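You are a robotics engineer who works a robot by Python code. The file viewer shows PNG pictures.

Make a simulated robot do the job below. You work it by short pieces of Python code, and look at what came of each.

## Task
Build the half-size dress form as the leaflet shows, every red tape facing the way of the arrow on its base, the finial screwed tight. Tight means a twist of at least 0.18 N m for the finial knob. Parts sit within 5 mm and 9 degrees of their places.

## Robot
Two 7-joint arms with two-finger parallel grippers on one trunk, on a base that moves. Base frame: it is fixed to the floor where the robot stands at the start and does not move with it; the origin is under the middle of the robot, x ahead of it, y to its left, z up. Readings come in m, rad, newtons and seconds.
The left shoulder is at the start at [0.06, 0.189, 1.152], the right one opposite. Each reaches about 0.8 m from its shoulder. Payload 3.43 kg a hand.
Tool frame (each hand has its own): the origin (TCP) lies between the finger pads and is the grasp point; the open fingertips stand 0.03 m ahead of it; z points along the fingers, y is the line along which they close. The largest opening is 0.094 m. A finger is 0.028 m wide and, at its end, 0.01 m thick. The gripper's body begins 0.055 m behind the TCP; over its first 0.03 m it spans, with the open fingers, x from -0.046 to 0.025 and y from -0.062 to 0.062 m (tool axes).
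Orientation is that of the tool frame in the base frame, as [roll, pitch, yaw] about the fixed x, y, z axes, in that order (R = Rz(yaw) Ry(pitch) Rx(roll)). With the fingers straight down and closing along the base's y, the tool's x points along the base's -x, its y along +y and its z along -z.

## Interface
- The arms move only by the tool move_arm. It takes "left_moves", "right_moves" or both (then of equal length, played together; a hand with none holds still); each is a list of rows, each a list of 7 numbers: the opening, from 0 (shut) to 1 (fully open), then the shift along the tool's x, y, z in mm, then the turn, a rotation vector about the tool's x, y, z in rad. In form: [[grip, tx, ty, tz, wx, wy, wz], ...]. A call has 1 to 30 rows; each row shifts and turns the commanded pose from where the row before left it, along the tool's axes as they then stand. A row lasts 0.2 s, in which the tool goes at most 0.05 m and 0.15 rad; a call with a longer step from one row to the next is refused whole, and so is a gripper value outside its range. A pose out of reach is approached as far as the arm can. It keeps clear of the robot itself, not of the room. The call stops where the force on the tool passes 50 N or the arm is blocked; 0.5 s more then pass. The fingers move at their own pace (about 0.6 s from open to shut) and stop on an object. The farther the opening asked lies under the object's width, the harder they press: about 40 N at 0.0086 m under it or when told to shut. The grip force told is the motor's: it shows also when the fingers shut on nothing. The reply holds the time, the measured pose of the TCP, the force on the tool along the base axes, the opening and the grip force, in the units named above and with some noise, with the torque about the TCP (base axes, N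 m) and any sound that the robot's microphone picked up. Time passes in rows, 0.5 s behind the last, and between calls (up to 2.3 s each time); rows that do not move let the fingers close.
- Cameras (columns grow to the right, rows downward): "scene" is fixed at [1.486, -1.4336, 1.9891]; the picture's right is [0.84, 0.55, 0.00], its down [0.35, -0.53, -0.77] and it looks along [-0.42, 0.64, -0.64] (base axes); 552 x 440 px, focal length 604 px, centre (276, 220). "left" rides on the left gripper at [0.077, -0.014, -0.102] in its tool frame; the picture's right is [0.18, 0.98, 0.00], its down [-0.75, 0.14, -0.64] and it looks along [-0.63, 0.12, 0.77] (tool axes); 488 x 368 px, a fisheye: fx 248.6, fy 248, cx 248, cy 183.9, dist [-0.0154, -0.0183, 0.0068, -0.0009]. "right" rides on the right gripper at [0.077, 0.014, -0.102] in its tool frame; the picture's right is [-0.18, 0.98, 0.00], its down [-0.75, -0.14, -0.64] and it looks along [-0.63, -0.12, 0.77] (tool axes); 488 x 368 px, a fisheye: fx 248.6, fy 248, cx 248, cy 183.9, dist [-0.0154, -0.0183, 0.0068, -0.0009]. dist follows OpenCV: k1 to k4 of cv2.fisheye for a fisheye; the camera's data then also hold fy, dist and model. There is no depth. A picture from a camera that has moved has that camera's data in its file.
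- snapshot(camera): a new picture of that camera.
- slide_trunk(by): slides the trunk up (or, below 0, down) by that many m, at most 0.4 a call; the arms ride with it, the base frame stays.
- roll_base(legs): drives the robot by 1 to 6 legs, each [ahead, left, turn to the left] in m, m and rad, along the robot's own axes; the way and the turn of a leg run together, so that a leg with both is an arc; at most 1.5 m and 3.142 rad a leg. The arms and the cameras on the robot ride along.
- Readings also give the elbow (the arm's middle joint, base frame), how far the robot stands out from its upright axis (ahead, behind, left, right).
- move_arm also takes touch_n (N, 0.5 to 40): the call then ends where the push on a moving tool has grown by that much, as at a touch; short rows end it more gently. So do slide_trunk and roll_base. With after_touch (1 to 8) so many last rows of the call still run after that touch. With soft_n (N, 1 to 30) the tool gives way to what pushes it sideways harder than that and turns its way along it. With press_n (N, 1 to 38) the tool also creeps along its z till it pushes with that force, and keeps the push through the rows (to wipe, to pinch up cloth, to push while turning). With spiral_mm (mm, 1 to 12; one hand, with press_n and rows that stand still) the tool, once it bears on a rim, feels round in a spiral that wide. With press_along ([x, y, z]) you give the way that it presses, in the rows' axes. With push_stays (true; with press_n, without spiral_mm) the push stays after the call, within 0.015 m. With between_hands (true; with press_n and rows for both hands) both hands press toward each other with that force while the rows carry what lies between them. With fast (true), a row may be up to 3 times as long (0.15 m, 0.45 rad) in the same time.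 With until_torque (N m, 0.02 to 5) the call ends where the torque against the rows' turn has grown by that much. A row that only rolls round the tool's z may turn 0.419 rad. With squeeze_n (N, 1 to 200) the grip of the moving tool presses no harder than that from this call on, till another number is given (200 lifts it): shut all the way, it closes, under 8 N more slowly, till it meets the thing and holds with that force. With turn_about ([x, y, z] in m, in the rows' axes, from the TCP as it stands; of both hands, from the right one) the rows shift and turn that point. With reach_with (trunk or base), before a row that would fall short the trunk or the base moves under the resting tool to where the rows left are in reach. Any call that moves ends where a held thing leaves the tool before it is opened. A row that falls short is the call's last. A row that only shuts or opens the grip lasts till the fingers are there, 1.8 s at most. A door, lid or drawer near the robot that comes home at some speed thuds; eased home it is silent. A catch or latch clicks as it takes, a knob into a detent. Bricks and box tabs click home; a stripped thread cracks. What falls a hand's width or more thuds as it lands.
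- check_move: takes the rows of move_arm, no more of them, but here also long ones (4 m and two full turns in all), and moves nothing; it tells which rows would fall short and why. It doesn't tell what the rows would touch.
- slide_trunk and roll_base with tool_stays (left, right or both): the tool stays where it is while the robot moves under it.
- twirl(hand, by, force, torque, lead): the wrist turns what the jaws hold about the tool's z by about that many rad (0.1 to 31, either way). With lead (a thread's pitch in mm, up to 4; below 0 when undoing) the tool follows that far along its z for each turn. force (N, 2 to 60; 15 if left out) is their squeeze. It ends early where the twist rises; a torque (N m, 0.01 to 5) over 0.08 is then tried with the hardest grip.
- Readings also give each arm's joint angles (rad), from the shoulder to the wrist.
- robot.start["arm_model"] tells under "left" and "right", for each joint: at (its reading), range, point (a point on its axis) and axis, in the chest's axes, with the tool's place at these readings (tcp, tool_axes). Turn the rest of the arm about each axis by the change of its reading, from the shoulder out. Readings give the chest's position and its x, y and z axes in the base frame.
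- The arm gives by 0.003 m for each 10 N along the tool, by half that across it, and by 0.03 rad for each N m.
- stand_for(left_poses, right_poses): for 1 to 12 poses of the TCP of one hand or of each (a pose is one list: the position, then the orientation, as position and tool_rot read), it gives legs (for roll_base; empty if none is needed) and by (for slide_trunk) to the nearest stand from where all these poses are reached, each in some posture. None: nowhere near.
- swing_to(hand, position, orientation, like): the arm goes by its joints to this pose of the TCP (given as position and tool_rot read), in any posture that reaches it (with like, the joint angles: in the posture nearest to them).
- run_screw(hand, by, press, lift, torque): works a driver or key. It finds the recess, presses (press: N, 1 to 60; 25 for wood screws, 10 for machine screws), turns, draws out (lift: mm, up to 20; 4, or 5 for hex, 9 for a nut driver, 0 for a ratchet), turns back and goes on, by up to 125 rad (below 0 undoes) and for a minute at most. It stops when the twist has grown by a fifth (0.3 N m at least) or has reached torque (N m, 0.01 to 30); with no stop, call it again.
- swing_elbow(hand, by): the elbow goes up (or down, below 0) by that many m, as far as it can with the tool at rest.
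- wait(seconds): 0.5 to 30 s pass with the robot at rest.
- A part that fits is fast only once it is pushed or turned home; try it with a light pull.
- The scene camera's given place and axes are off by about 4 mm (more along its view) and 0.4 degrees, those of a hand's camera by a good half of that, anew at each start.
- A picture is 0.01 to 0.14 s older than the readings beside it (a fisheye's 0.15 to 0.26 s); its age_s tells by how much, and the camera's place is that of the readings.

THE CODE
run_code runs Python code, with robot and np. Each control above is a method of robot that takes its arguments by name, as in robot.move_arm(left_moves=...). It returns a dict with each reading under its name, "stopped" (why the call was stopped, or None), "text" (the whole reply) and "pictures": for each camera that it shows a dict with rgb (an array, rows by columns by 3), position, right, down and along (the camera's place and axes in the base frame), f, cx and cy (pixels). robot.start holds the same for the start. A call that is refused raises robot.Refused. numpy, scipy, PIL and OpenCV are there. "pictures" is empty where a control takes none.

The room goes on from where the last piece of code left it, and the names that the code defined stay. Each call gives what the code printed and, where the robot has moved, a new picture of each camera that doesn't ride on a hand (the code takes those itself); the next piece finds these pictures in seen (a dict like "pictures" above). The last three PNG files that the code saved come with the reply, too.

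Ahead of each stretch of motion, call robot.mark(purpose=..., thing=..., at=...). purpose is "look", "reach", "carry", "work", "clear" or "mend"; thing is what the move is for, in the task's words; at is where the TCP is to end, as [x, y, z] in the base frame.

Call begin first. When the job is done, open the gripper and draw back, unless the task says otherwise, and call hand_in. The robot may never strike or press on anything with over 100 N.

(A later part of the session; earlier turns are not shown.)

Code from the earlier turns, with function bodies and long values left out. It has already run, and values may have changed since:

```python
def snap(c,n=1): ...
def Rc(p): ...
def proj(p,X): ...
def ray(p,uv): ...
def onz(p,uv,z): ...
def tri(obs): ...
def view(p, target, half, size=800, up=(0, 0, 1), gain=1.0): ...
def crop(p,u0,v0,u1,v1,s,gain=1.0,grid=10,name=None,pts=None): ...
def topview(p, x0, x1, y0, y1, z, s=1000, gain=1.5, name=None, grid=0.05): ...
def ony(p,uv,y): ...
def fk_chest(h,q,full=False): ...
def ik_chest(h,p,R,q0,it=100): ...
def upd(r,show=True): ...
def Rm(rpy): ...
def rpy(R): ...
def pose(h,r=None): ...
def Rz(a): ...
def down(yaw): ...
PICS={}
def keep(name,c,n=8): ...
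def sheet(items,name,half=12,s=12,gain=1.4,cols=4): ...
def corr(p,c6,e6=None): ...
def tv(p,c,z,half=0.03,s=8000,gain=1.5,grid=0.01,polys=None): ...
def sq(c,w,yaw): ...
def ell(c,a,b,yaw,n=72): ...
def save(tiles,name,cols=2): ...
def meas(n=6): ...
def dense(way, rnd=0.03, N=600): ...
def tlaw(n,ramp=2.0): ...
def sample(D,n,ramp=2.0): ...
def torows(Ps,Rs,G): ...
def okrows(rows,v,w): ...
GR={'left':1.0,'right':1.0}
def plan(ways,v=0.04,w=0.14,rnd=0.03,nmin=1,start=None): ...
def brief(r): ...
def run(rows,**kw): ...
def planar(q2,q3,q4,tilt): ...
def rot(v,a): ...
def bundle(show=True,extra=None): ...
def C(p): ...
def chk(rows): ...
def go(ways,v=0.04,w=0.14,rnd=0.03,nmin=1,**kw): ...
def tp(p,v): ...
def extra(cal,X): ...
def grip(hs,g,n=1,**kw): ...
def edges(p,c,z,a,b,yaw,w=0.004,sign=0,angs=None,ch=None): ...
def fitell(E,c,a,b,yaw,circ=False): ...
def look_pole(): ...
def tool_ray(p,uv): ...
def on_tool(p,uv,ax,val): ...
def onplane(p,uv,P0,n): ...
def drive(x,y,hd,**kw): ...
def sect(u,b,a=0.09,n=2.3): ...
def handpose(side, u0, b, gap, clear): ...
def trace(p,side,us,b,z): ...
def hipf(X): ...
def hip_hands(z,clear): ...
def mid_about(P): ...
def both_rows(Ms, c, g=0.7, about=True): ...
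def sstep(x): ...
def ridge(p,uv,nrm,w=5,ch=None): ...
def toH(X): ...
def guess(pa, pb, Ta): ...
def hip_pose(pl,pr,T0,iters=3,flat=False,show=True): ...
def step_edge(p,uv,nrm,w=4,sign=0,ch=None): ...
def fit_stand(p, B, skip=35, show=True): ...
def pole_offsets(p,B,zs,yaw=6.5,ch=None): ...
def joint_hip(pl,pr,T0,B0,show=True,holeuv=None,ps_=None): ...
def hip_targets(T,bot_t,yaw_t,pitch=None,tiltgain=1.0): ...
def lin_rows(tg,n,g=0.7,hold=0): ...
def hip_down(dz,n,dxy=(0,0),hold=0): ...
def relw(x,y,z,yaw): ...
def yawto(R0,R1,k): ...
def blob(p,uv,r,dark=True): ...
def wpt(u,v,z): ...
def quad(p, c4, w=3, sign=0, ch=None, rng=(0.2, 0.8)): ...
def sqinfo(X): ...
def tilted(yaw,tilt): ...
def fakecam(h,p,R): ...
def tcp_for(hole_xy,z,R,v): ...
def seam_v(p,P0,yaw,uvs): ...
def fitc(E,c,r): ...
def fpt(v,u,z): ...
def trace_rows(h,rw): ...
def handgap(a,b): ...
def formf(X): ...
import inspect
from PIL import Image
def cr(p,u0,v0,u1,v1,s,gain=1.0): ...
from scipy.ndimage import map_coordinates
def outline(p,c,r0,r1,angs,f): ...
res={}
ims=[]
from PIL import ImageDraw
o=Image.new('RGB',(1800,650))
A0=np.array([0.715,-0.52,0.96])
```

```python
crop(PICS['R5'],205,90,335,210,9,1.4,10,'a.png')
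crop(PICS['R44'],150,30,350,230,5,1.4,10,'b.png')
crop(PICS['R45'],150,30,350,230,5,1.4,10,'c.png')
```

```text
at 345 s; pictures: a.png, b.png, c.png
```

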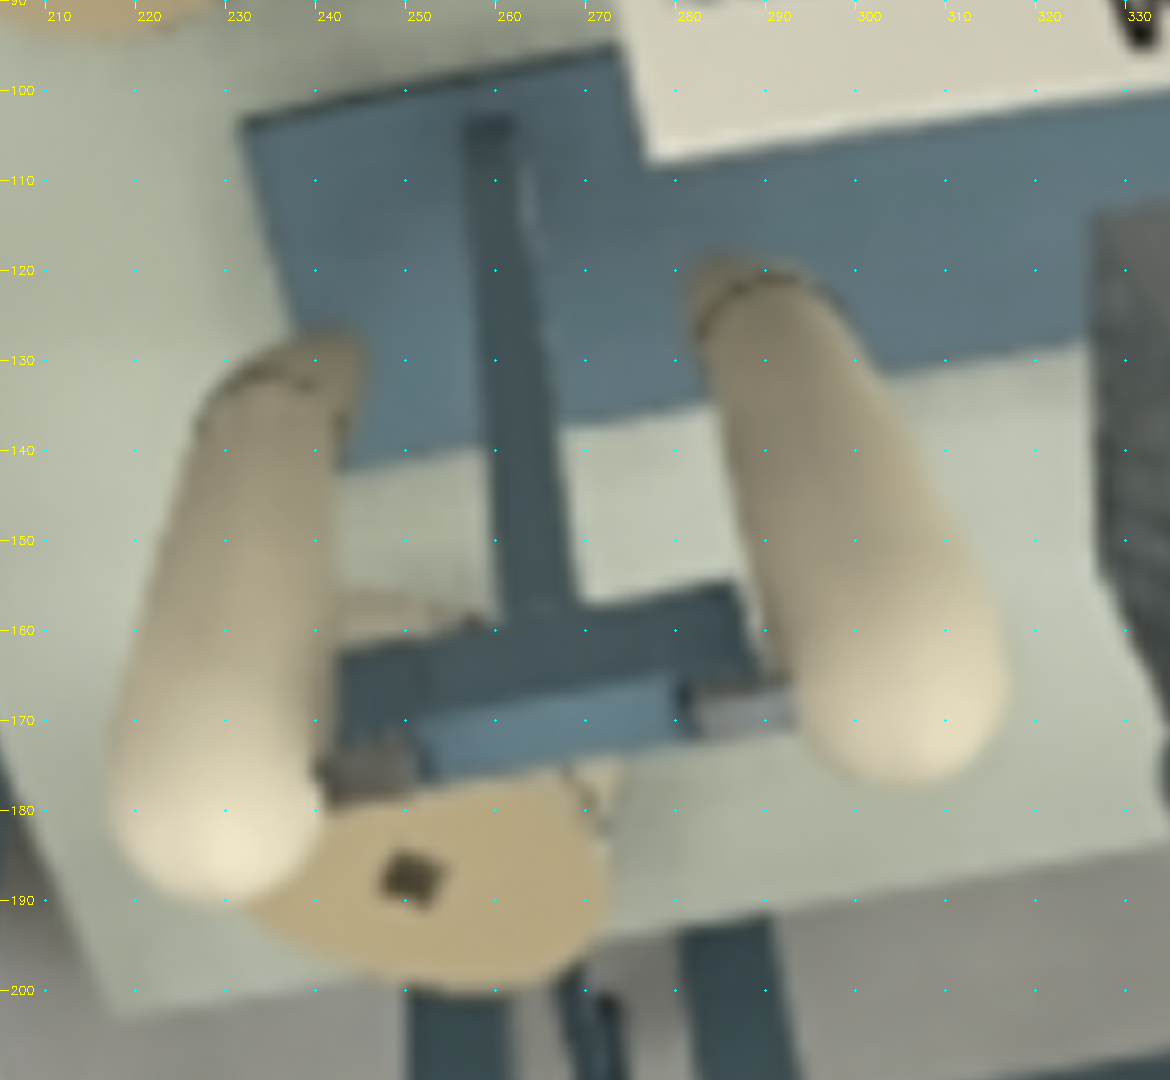

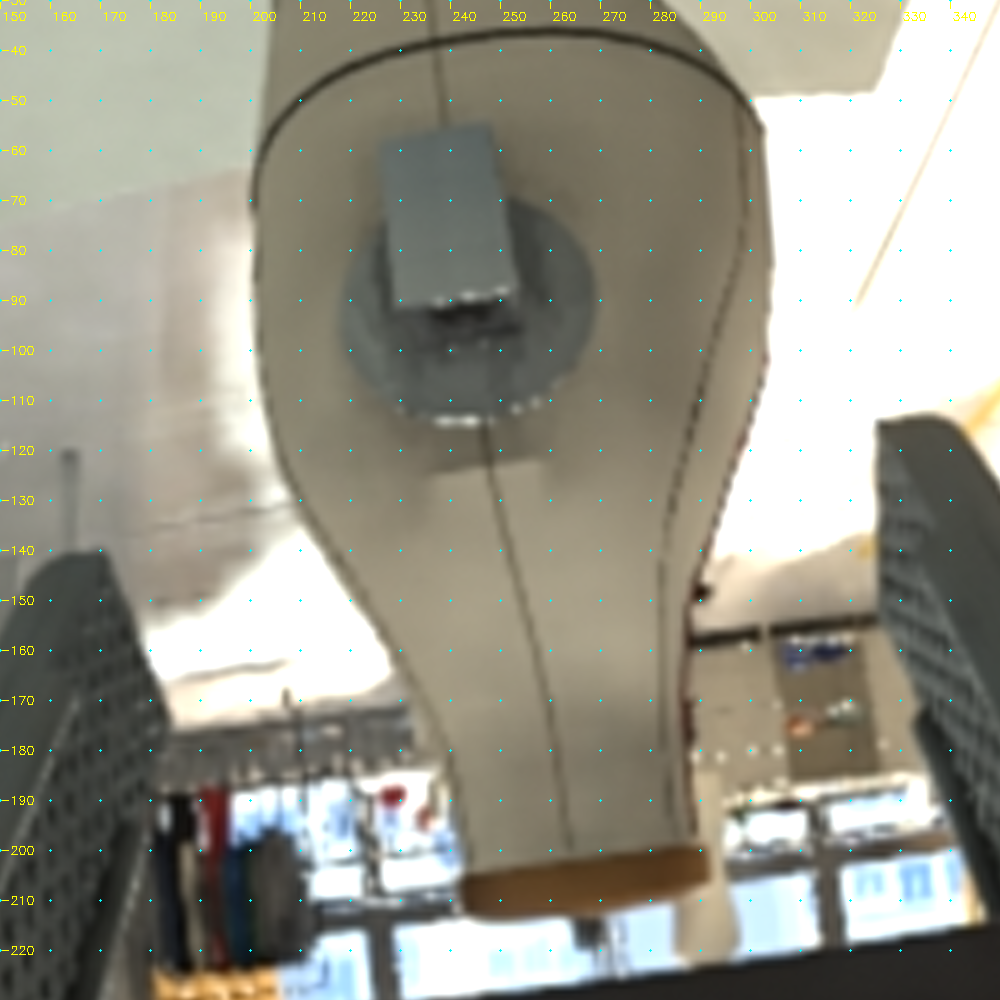

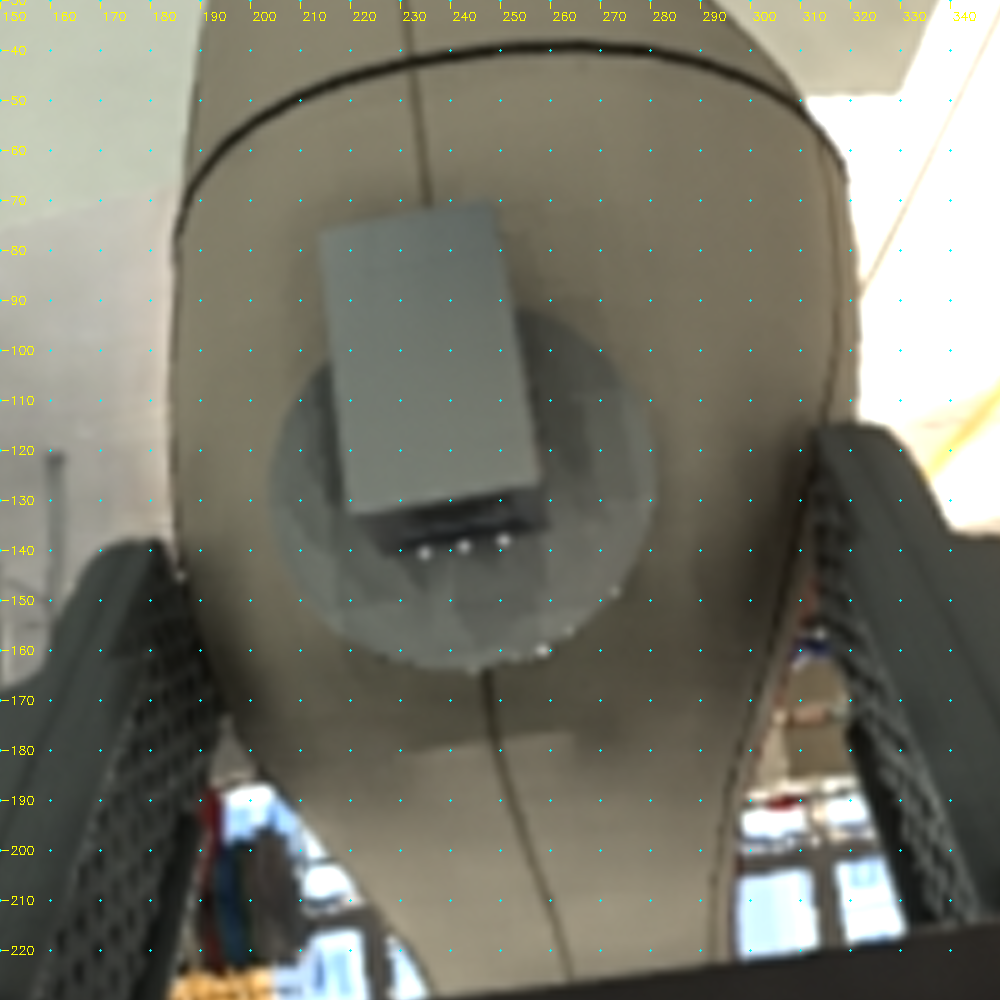

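```python
def T(*o):
    r=tri([(C(PICS[n]),uv) for n,uv in o]); return r
print('socket')
for nm,a,b in [('bot back',(225.7,58.5),(213.8,76.2)),('bot front',(248,54.3),(248.5,70.3)),('top back',(228.7,92),(219.5,133.2)),('top front',(253.7,88.3),(258,126.3))]:
    print(nm,T(('R44',a),('R45',b)))
print('rack')
print('bar bottom +y',T(('R5',(286.5,154.3)),('R1',(297,195))))
print('post base',T(('R5',(259.5,104)),('R21',(158.5,74))))
print('ball -y',T(('R5',(228.7,179.3)),('R21',(126,174)),('S60',(185+163/8,195+372/8))))
print('ball +y',T(('R5',(304.8,165.7)),('R21',(48.5,123.5)),('S60',(185+390/8,195+160/8))))
print('tape top -y',T(('R21',(134,163.5)),('S60',(185+212/8-0.5,195+382/8-0.5))))
print('tape top +y',T(('R21',(50,109.5)),('S60',(185+437/8-0.5,195+166/8-0.5))))
print('tape elbow -y',T(('R21',(164.3,111)),('S60',(185+245/8-0.5,195+690/8-0.5))))
print('tape elbow +y',T(('R21',(105.8,74.3)),('S60',(185+450/8-0.5,195+480/8-0.5))))
print('tape end -y',T(('R21',(188.8,74)),('S60',(185+357/8-0.5,195+955/8-0.5))))
print('bracket +y inner mid',T(('R5',(282,169)),('R21',(69,135.5))))
print('bracket -y inner mid',T(('R5',(251,175.5)),('R21',(104,156))))
crop(PICS['R60'],195,55,300,175,9,1.5,10,'a.png')
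crop(PICS['L35'],200,130,330,240,9,1.5,10,'b.png')
```

```text
socket
bot back (array([0.678 , 0.0721, 1.0586]), [array([ 0.8, -0. ]), array([-1.2,  0.1])])
bot front (array([0.6627, 0.0585, 1.0668]), [array([ 1. , -0.5]), array([-1.6,  0.9])])
top back (array([0.6782, 0.071 , 1.0875]), [array([1.3, 0.1]), array([-2. , -0.1])])
top front (array([0.6618, 0.0697, 1.0875]), [array([ 1.1, -0.2]), array([-1.8,  0.5])])
rack
bar bottom +y (array([ 0.7061, -0.4937,  0.9647]), [array([0.1, 0. ]), array([-0.1, -0.1])])
post base (array([ 0.7143, -0.529 ,  0.7015]), [array([ 0.1, -0. ]), array([0.1, 0. ])])
ball -y (array([ 0.7174, -0.5922,  0.9947]), [array([0.1, 0.1]), array([ 1.6, -1.7]), array([-0.6, -0.9])])
ball +y (array([ 0.7131, -0.4695,  0.994 ]), [array([-0.5,  0.3]), array([ 0.4, -2.6]), array([-1. , -0.7])])
tape top -y (array([ 0.7387, -0.5933,  1.    ]), [array([-0.2,  0.4]), array([0.1, 0.1])])
tape top +y (array([ 0.7355, -0.4709,  1.0013]), [array([-0.2,  0.4]), array([0.1, 0.1])])
tape elbow -y (array([ 0.7367, -0.5892,  0.8613]), [array([-0. ,  0.3]), array([0.1, 0. ])])
tape elbow +y (array([ 0.7368, -0.4756,  0.8679]), [array([ 0.3, -0.3]), array([-0.1, -0.2])])
tape end -y (array([ 0.7702, -0.5836,  0.7483]), [array([ 0.2, -0.1]), array([-0.1, -0.1])])
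bracket +y inner mid (array([ 0.7131, -0.505 ,  0.9938]), [array([0.2, 0. ]), array([0.3, 0.1])])
bracket -y inner mid (array([ 0.7173, -0.5566,  0.993 ]), [array([-0.5,  0. ]), array([-0.5, -0.5])])
at 345 s; pictures: a.png, b.png
```

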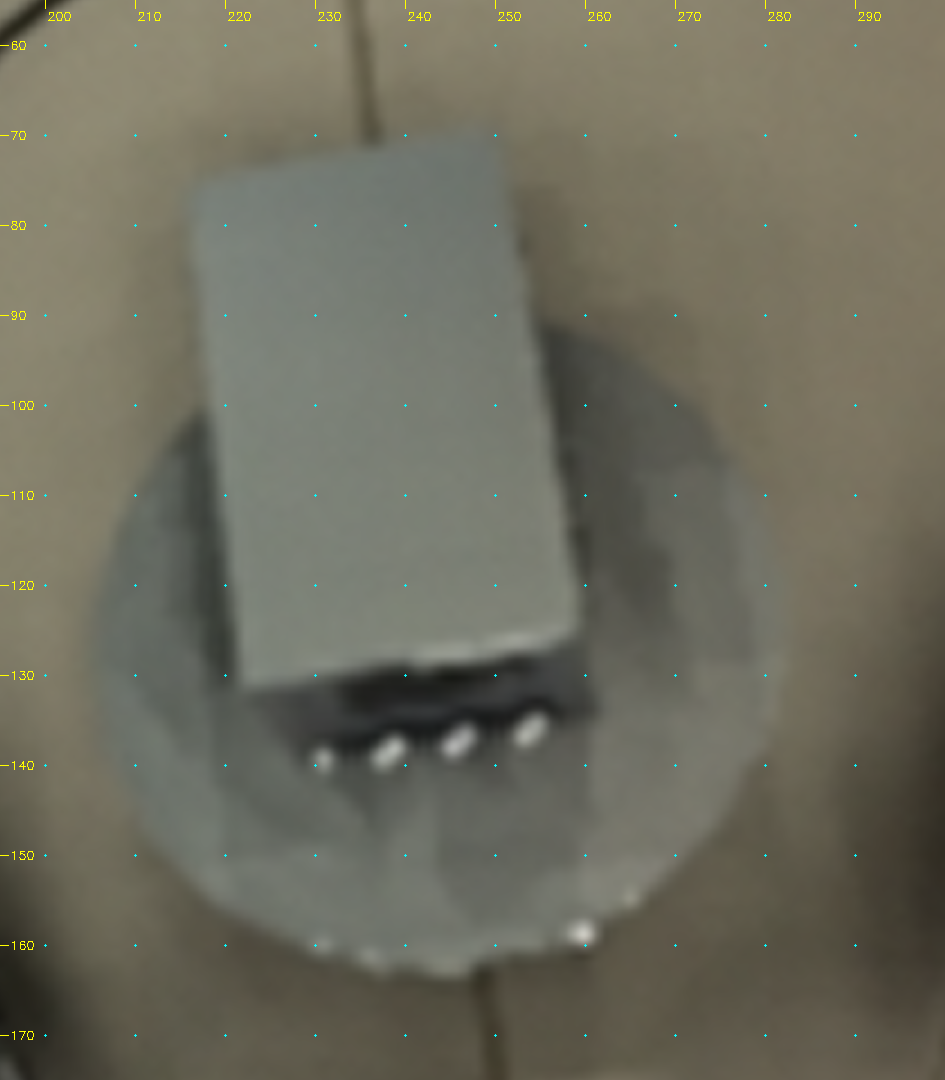

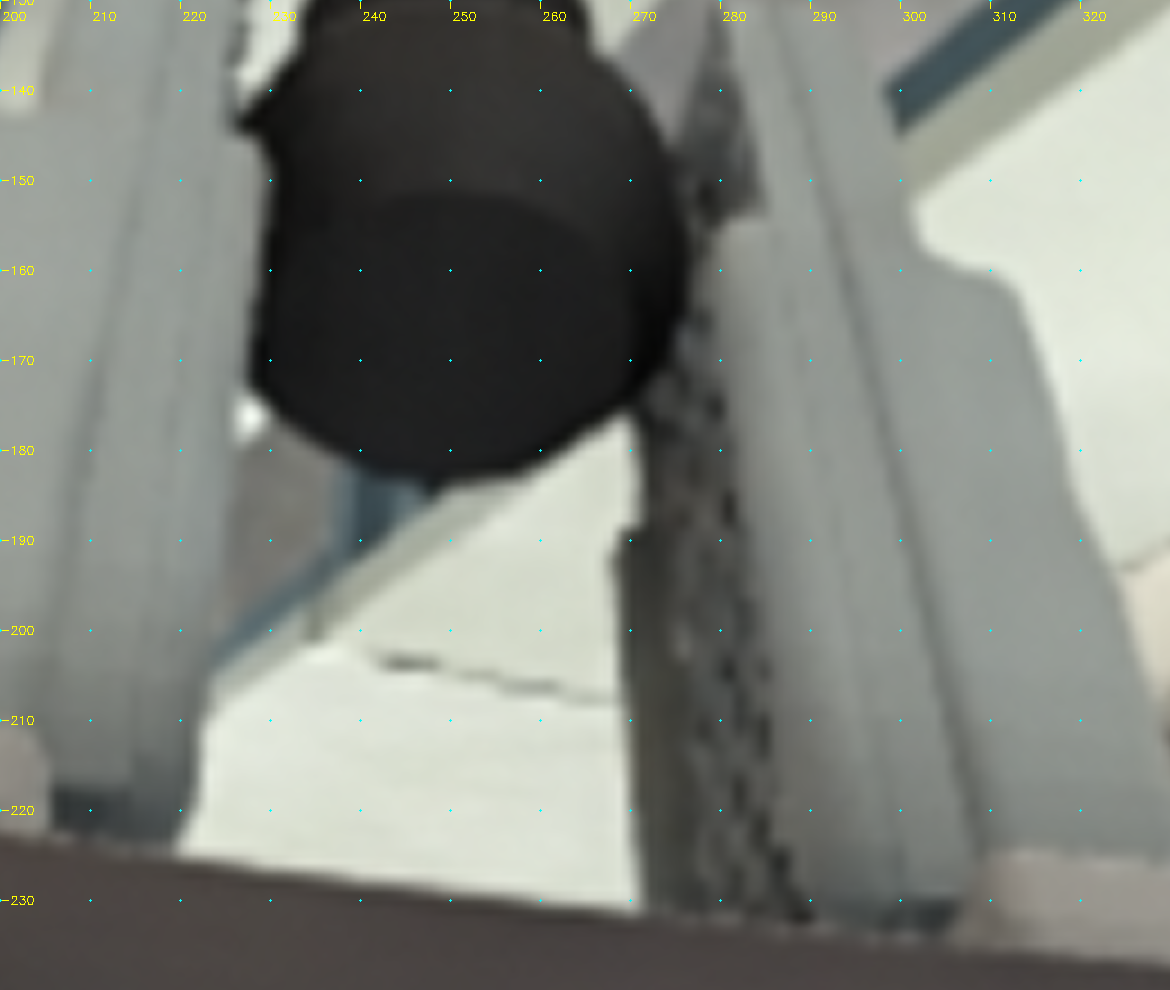

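```python
pl,Rl=pose('left'); pr,Rr=pose('right')
print(pl,pr,GR)
robot.mark(purpose='clear',thing='chest',at=list(map(float,pr-Rr[:,2]*0.11)))
r=grip('right',1.0,1)
print(r['right_finger_gap'],r['right_finger_force'],r['left_finger_gap'])
assert r['right_finger_gap']>0.09
gl=0.0454/0.094
r=go({'left':[(pl+np.array([0,0,0.085]),Rl,0.5)],'right':[(pr-Rr[:,2]*0.11,Rr,1.0)]},v=0.03)
keep('L61','left',4); keep('R61','right',4); keep('S61','scene',4)
for n in ['L61','R61']:
    im=Image.fromarray(np.clip(PICS[n]['rgb'],0,255).astype(np.uint8)).resize((976,736),Image.LANCZOS); im.save(n+'.png')
```

```text
[0.6597 0.1745 1.2153] [0.6672 0.0991 1.1014] {'left': 0.4787234042553191, 'right': 0.0}
t 345.7 stopped None
left [0.66   0.1747 1.2153] [179.3   0.3 -96.6] F [0.4, 0.0, 0.0] T [-0.01, 0.0, 0.01] gap 0.0454 0.0 q [-0.04, -0.145, 0.461, 2.285, -0.014, 0.552, 1.524]
right [0.6685 0.1002 1.1006] [179.5  45.2 -83.8] F [-0.4, 0.8, -0.6] T [-0.02, -0.01, 0.01] gap 0.0937 0.0 q [-0.531, 0.065, 1.332, 1.4, 1.602, 0.714, -2.639]
>> right joints allow a turn about the tool's z of: [6.109, -0.524]
base [0.3667, 0.0001, -0.015] chest [0.3705, -0.0017, 1.3368]
0.0937 0.0 0.0454
rows 6 every row is in reach
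t 347.6 stopped None
left [0.6587 0.1751 1.3012] [179.5   0.5 -96.7] F [0.3, 0.2, -0.7] T [-0.01, -0.01, 0.01] gap 0.0471 0.0 q [-0.042, -0.253, 0.29, 2.25, -0.01, 0.862, 1.52]
right [0.6746 0.0206 1.1793] [179.7  45.4 -83.8] F [-0.3, -0.3, 1.0] T [-0.03, -0.02, 0.0] gap 0.0937 0.0 q [-0.262, -0.171, 1.196, 1.681, 1.279, 0.827, -2.534]
>> left joints allow a turn about the tool's z of: [4.538, -1.396]
>> right joints allow a turn about the tool's z of: [5.934, -0.524]
base [0.3667, 0.0001, -0.015] chest [0.3707, -0.0021, 1.3463]
at 348 s; pictures: scene, L61.png, R61.png
```

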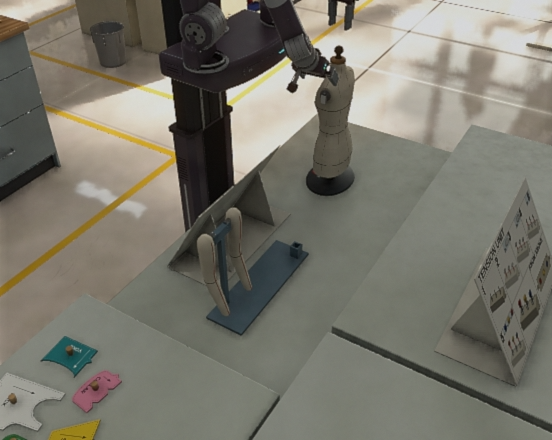

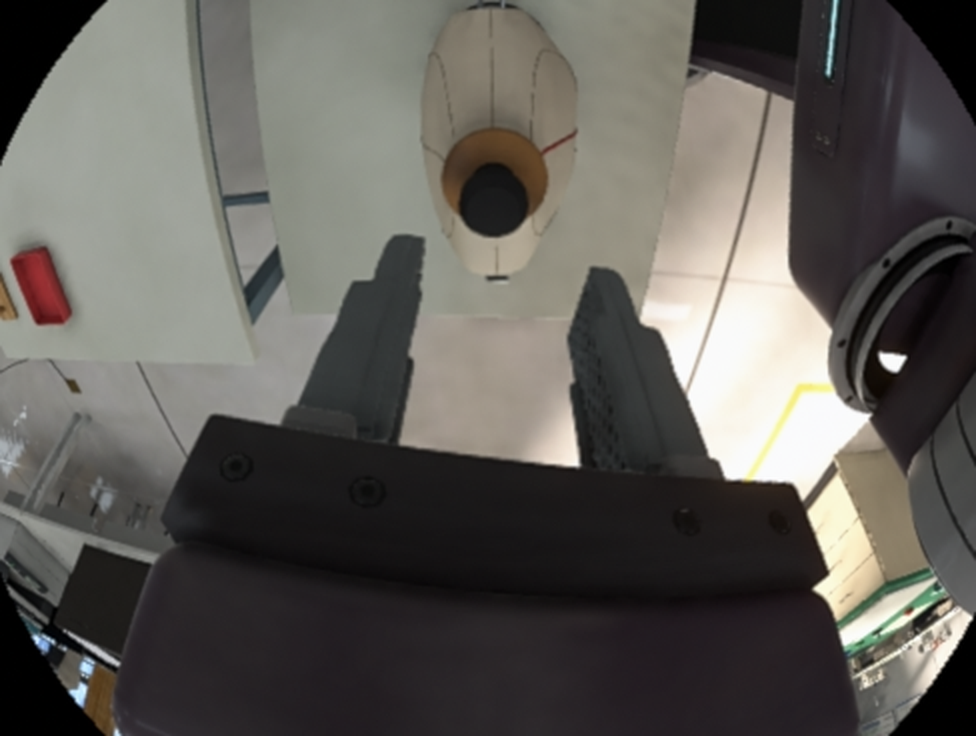

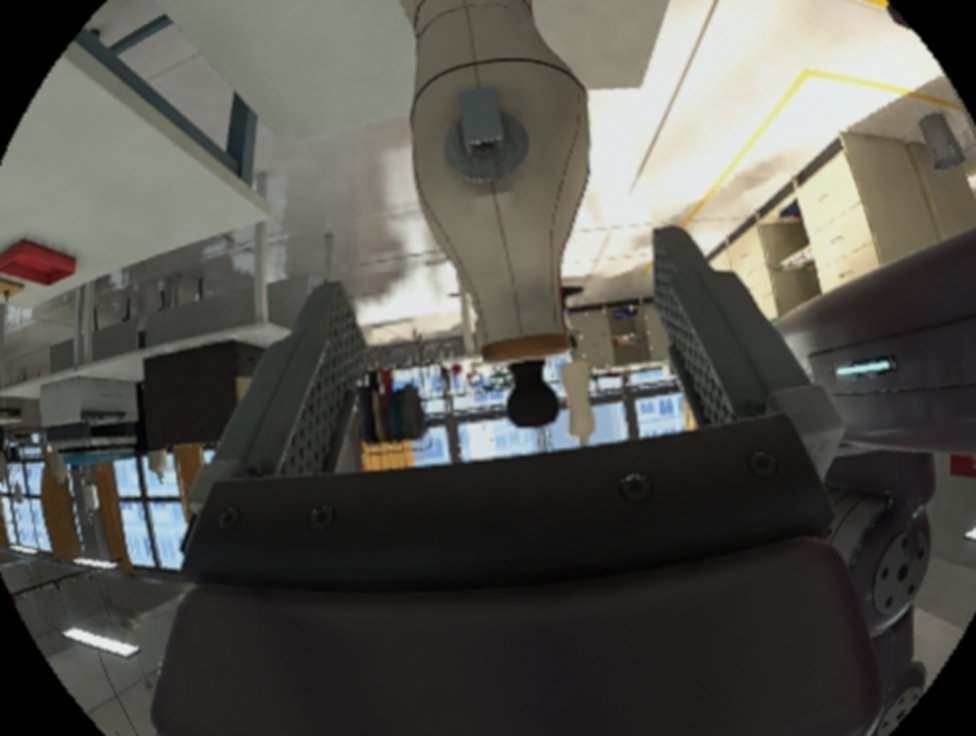

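```python
keep('R61','right',12); keep('L61','left',12)
crop(PICS['R61'],230,155,300,225,14,1.8,10,'a.png')
crop(PICS['R61'],215,35,275,100,15,1.6,5,'b.png')
crop(PICS['L61'],205,0,295,150,7,1.4,10,'c.png')
print(C(PICS['R61'])['position'],C(PICS['L61'])['position'])
```

```text
[ 0.6765 -0.1069  1.1985] [0.666  0.0968 1.4016]
at 348 s; pictures: a.png, b.png, c.png
```

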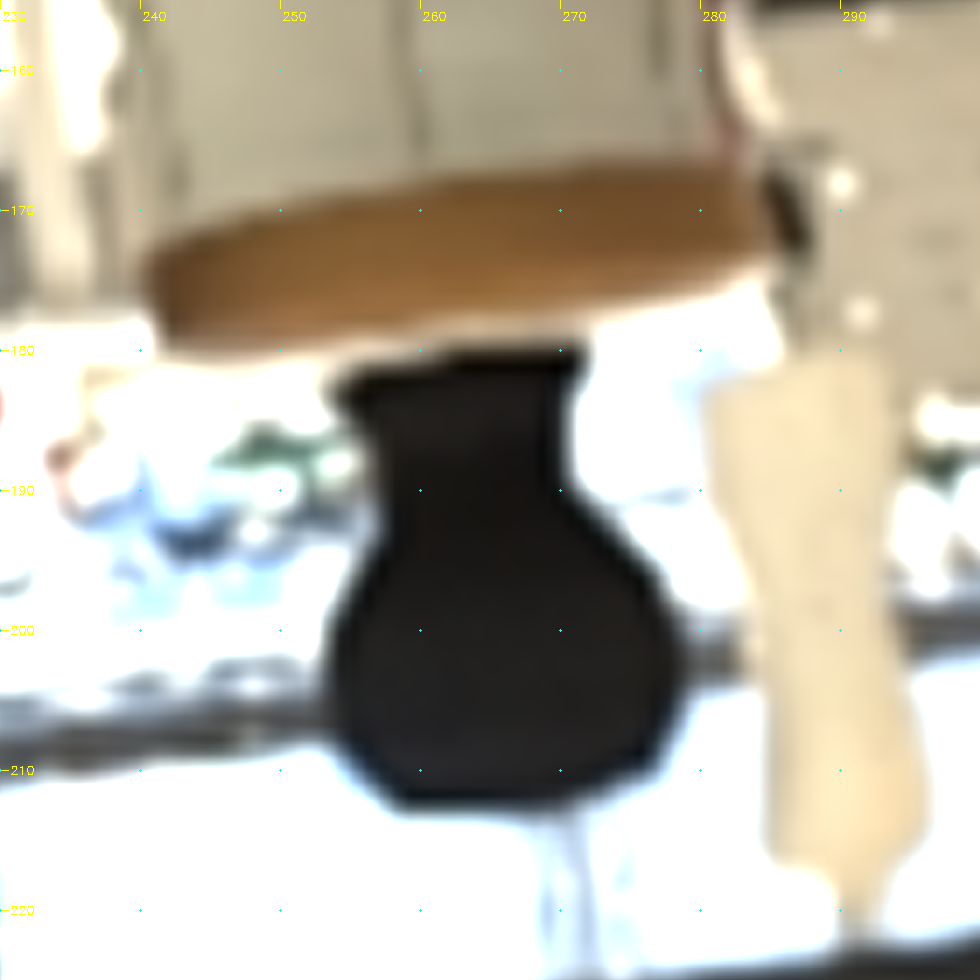

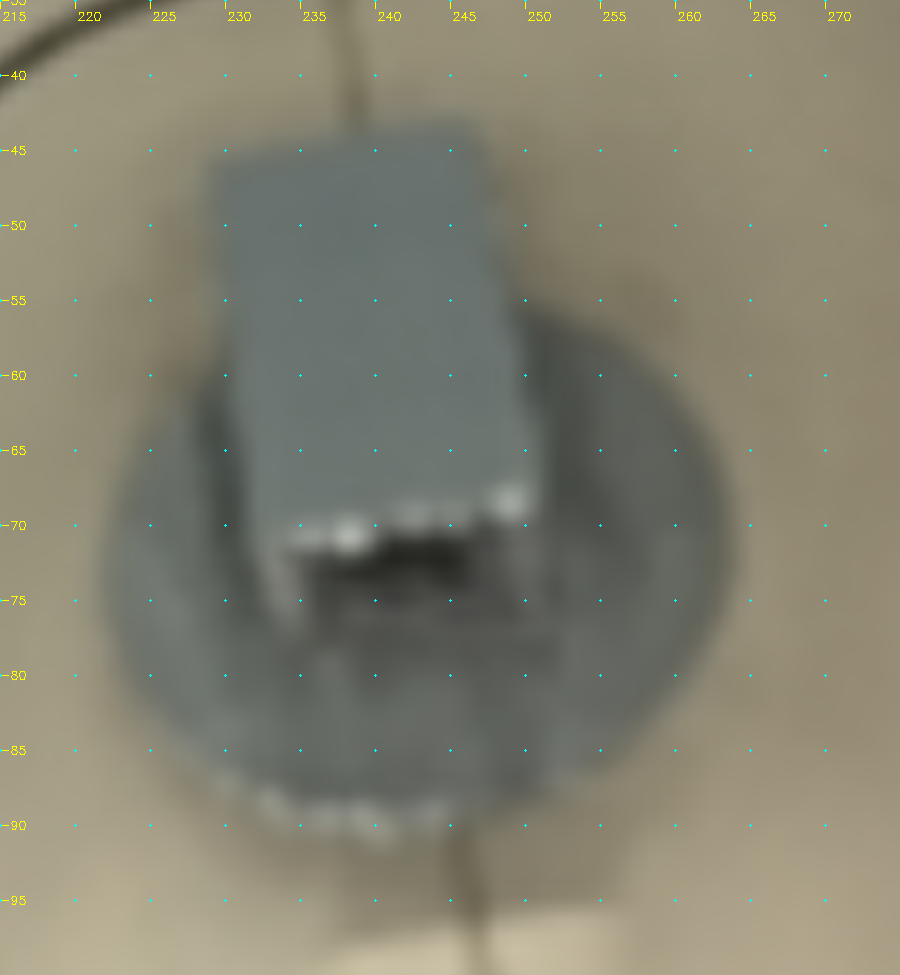

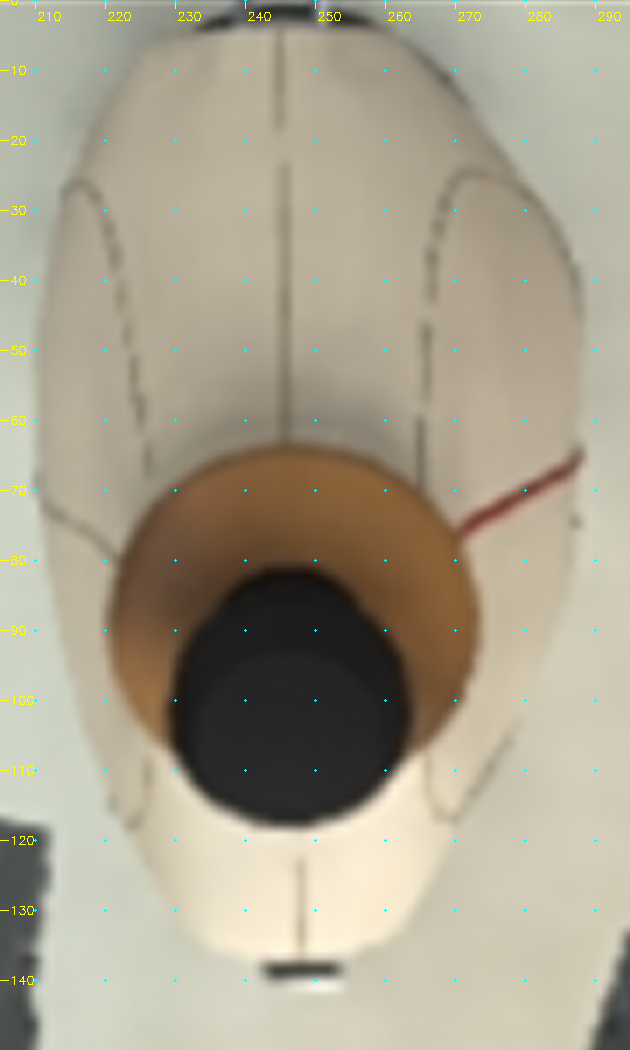

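```python
cL=C(PICS['L61']); cR=C(PICS['R61'])
a=onz(cL,(245,5),1.108); b=onz(cL,(248,136.5),1.11); print(a,b,np.degrees(np.arctan2(-(b-a)[0],(b-a)[1])))
print('far socket',onz(cL,(242.3,138.7),1.0875),onz(cL,(253.8,138.7),1.0875))
print('near socket', onz(cR,(231.8,71.8),1.0875),onz(cR,(251,69),1.0875))
print('tri',T(('R61',(231.8,71.8)),('R60',(221.7,131.6))),T(('R61',(251,69)),('R60',(259.6,125.2))))
print('tri',T(('R61',(228.3,45.7)),('R60',(216,75.3))),T(('R61',(246.7,42.7)),('R60',(250.3,69.3))))
print(tilted(96.5,45).round(3), down(92).round(3))
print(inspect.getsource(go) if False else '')
import dis
print(tilted(92,-10).round(3))
```

```text
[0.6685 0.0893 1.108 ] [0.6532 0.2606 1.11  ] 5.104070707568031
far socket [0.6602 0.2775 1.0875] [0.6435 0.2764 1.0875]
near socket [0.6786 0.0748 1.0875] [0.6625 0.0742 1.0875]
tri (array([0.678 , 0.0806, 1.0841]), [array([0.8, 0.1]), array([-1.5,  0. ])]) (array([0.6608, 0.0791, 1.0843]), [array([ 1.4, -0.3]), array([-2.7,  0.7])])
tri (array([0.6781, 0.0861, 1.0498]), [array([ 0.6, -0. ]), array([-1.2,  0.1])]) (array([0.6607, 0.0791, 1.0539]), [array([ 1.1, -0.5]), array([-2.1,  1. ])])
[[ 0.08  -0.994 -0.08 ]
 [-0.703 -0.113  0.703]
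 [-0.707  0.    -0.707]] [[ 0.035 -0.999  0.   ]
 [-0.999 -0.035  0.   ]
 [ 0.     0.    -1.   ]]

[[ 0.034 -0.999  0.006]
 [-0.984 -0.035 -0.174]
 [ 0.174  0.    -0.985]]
at 348 s; pictures: none, as the robot has not moved
```

```python
RB=tilted(92,-10); BB=np.array([0.7131,-0.4695,0.994])
hB=BB-RB[:,2]*0.075
pl,Rl=pose('left'); pr,Rr=pose('right')
RA=tilted(-88,-10); AA=np.array([0.7174,-0.5922,0.994])
from scipy.spatial.transform import Rotation as Rot
def rv(R): return Rot.from_matrix(R).as_euler('xyz').tolist()
print(robot.stand_for(right_poses=[list(BB)+rv(RB),list(AA)+rv(RA),list(AA+[0,0,0.045])+rv(RA),[0.673,0.048,1.13]+rv(tilted(-84.5,-10))]))
ways={'left':[(np.array([0.652,0.33,1.30]),Rl,0.5),(np.array([0.644,0.466,1.24]),Rl,0.5)],
      'right':[(np.array([0.70,-0.25,1.16]),tilted(94,12),0.85),(hB,RB,0.8)]}
rows=plan(ways,v=0.045,w=0.14,rnd=0.08)
print(chk(rows))
```

```text
{'stopped': None, 'text': 'legs: [[0.075, -0.075, 0.0]]\nby: 0.0', 'legs': [[0.075, -0.075, 0.0]], 'by': 0.0, 'pictures': {}}
rows 13 every row is in reach
True
at 348 s; pictures: scene
```

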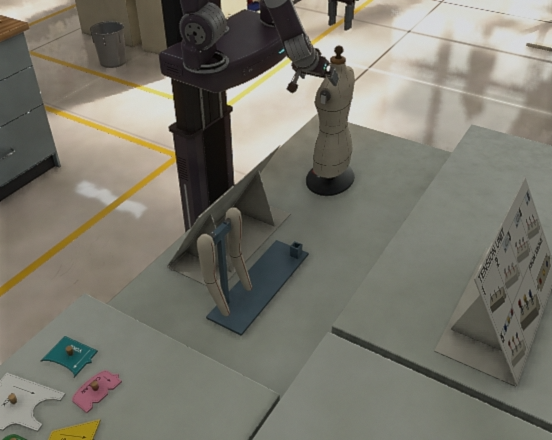

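```python
def longrows(h,poses,g=0.8):
    p,R=pose(h); out=[]
    for q,Q in poses:
        d=R.T@(np.array(q)-p)*1000; w=Rot.from_matrix(R.T@Q).as_rotvec()
        out.append([g]+list(map(float,d))+list(map(float,w))); p,R=np.array(q),Q
    return out
for t in [-10,-7,-4,0]:
    RA=tilted(-88,t)
    r=robot.check_move(right_moves=longrows('right',[([0.72,-0.3,1.15],down(10)),(AA-RA[:,2]*0.075,RA),(AA,RA),(AA+[0,0,0.045],RA)]))
    print(t,r['text'])
```

```text
-10 every row is in reach
-7 every row is in reach
-4 every row is in reach
0 every row is in reach
at 348 s; pictures: scene
```

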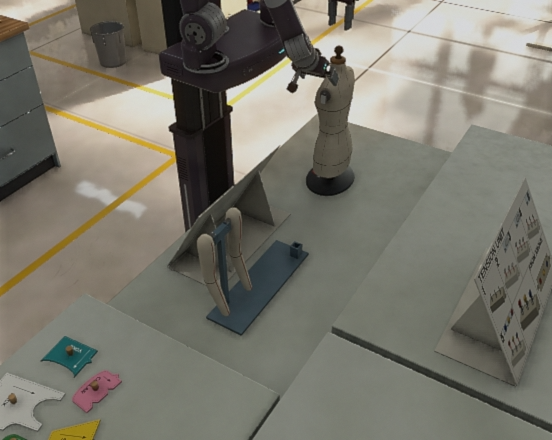

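```python
for t in [-13,-16,-20]:
    RA=tilted(-88,t)
    r=robot.check_move(right_moves=longrows('right',[([0.72,-0.3,1.15],down(10)),(AA-RA[:,2]*0.075,RA),(AA,RA),(AA+[0,0,0.045],RA)]))
    print(t,r['text'])
robot.mark(purpose='reach',thing='arm',at=list(map(float,hB)))
r=go(ways,v=0.045,w=0.14,rnd=0.08)
keep('R62','right',8); keep('S62','scene',4)
Image.fromarray(np.clip(PICS['R62']['rgb'],0,255).astype(np.uint8)).resize((976,736),Image.LANCZOS).save('a.png')
crop(PICS['R62'],185,10,325,170,7,1.4,10,'b.png')
```

```text
-13 right hand would fall short: row 2, 3, 4 (row 2: joint 6 at its end (1 is at the shoulder); short by 0.034 m and 0.175 rad; the last pose is in reach with the trunk moved by 0.05 m; with reach_with the robot looks for a place from which the rows are in reach)
-16 right hand would fall short: row 2, 3, 4 (row 2: joint 6 at its end (1 is at the shoulder); short by 0.058 m and 0.297 rad; no clear posture reaches the last pose from here; it does with the base 0.1 m ahead and 0.0 to the left; it does with the tool turned by [0.017, -0.244, -0.07] rad about the base axes; with reach_with the robot looks for a place from which the rows are in reach)
-20 right hand would fall short: row 2, 3, 4 (row 2: joint 6 at its end (1 is at the shoulder); short by 0.087 m and 0.454 rad; no clear posture reaches the last pose from here; it does with the base 0.0 m ahead and -0.1 to the left; it does with the tool turned by [0.017, -0.244, -0.087] rad about the base axes; with reach_with the robot looks for a place from which the rows are in reach)
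rows 13 every row is in reach
t 350.7 stopped None
left [0.6421 0.4661 1.239 ] [179.5   0.5 -96.7] F [-0.2, 0.2, 0.3] T [0.01, 0.0, 0.02] gap 0.0471 0.1 q [0.935, 0.168, 0.389, 1.84, -0.016, 0.744, 0.546]
right [ 0.7127 -0.4558  1.0712] [-179.9  -10.   -88. ] F [0.5, -0.3, -0.3] T [-0.03, -0.03, 0.02] gap 0.076 0.2 q [0.665, 0.382, 0.906, 1.431, -0.412, 0.33, -1.901]
>> left joints allow a turn about the tool's z of: [3.491, -2.443]
>> right joints allow a turn about the tool's z of: [5.061, -1.396]
base [0.3666, 0.0001, -0.015] chest [0.3694, -0.0028, 1.3464]
at 351 s; pictures: scene, a.png, b.png
```

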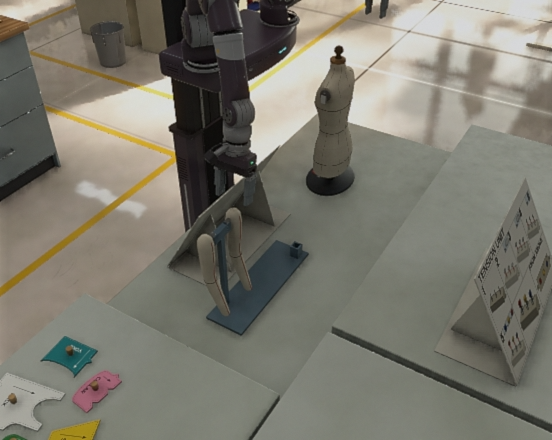

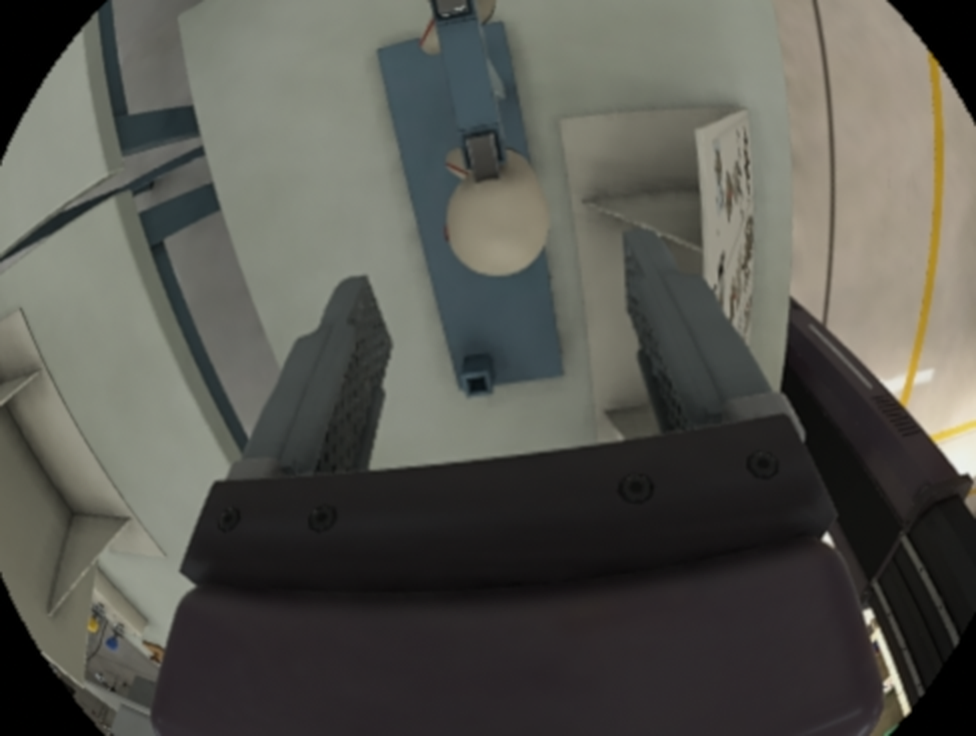

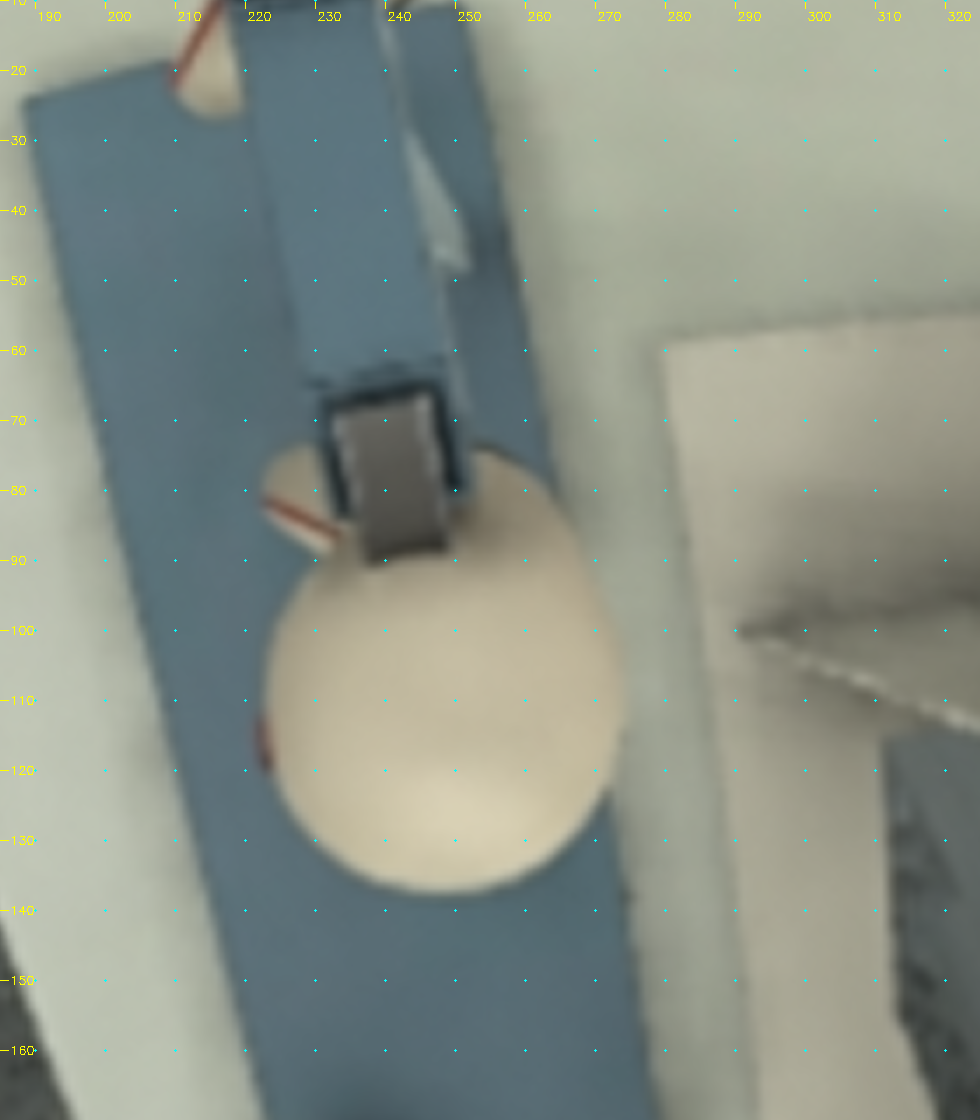

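```python
c=C(PICS['R62']); print(c['position'])
print(T(('R62',(239.5,66.7)),('R5',(282,169)),('R21',(69,135.5))))
for z in [0.990,0.996]:
    print(z,[onz(c,q,z).round(4)[:2].tolist() for q in [(232.5,68.3),(246.3,66),(237,90.5),(249,88.7)]])
    print('  socket',[onz(c,q,z).round(4)[:2].tolist() for q in [(228.5,64.5),(249,61),(232,85),(252.3,81)]])
    print('  bar',[onz(c,q,z).round(4)[:2].tolist() for q in [(218,11),(238.5,11),(227.5,60),(248,57)]])
E=outline('R62',(248,112),18,32,np.arange(-40,170,8),lambda a:-(a[...,0]-a[...,2]) -0.3*a[...,0])
for z in [0.98,0.99,1.0]:
    X=np.array([onz(c,q,z) for q in E]); A=np.c_[2*X[:,:2],np.ones(len(X))]; s=np.linalg.lstsq(A,(X[:,:2]**2).sum(1),rcond=None)[0]
    print(z,s[:2].round(4),np.sqrt(s[2]+s[0]**2+s[1]**2).round(4), X[:,0].min().round(4),X[:,0].max().round(4),X[:,1].max().round(4))
t=tv(PICS['R62'],(0.713,-0.49),0.995,half=0.05,s=10000,gain=1.5,grid=0.01); print(type(t))
save([t],'a.png',1)
```

```text
[ 0.7008 -0.5153  1.1857]
(array([ 0.7141, -0.506 ,  0.9939]), [array([1.7, 1.9]), array([-0.3,  0.7]), array([1., 0.])])
0.99 [[0.7209, -0.5071], [0.7102, -0.5073], [0.7203, -0.4888], [0.7108, -0.4889]]
  socket [[0.7234, -0.5106], [0.7075, -0.5109], [0.7235, -0.4938], [0.7074, -0.4947]]
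  bar [[0.7244, -0.5557], [0.7092, -0.5527], [0.7236, -0.5144], [0.7078, -0.5142]]
0.996 [[0.7203, -0.5073], [0.7099, -0.5075], [0.7197, -0.4896], [0.7105, -0.4897]]
  socket [[0.7227, -0.5108], [0.7073, -0.5111], [0.7228, -0.4945], [0.7072, -0.4953]]
  bar [[0.7237, -0.5545], [0.709, -0.5516], [0.7229, -0.5144], [0.7076, -0.5143]]
0.98 [ 0.7151 -0.4679] 0.0227 0.6924 0.7369 -0.4445
0.99 [ 0.7144 -0.4702] 0.0216 0.6928 0.7351 -0.4479
1.0 [ 0.7137 -0.4725] 0.0205 0.6932 0.7333 -0.4514
<class 'numpy.ndarray'>
at 351 s; pictures: a.png
```

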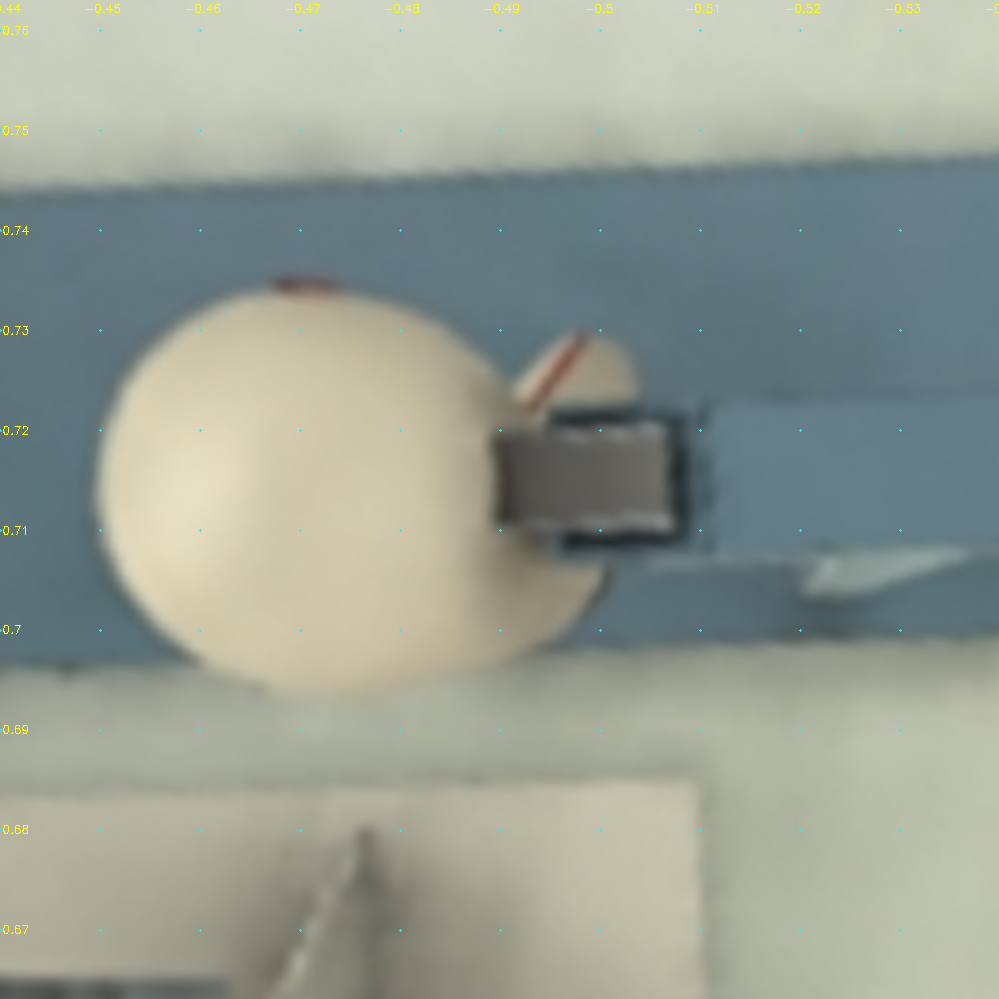

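```python
gB=np.array([0.7142,-0.4703,0.990]); RB=tilted(91.7,-10)
robot.mark(purpose='reach',thing='arm',at=list(map(float,gB)))
r=go({'right':[(gB,RB,0.68)]},v=0.025)
keep('R63','right',8)
c=C(PICS['R63']); print(c['position'])
crop(PICS['R63'],175,20,335,200,6,1.4,10,'a.png')
save([tv(PICS['R63'],(0.713,-0.49),0.995,half=0.05,s=10000,gain=1.5,grid=0.01)],'b.png',1)
```

```text
rows 6 every row is in reach
t 352.9 stopped None
left [0.6424 0.4658 1.239 ] [179.5   0.6 -96.7] F [0.6, 0.1, -0.5] T [-0.02, 0.0, -0.01] gap 0.0471 0.1 q [0.935, 0.168, 0.391, 1.84, -0.016, 0.742, 0.548]
right [ 0.7151 -0.4723  0.9886] [179.9 -10.1 -88.5] F [0.2, -0.6, -0.6] T [0.0, -0.01, 0.0] gap 0.0638 0.0 q [0.689, 0.642, 0.96, 1.197, -0.543, 0.26, -1.78]
>> right joints allow a turn about the tool's z of: [5.061, -2.094]
base [0.3667, 0.0001, -0.015] chest [0.3696, -0.003, 1.3464]
[ 0.704  -0.5303  1.103 ]
at 353 s; pictures: scene, a.png, b.png
```

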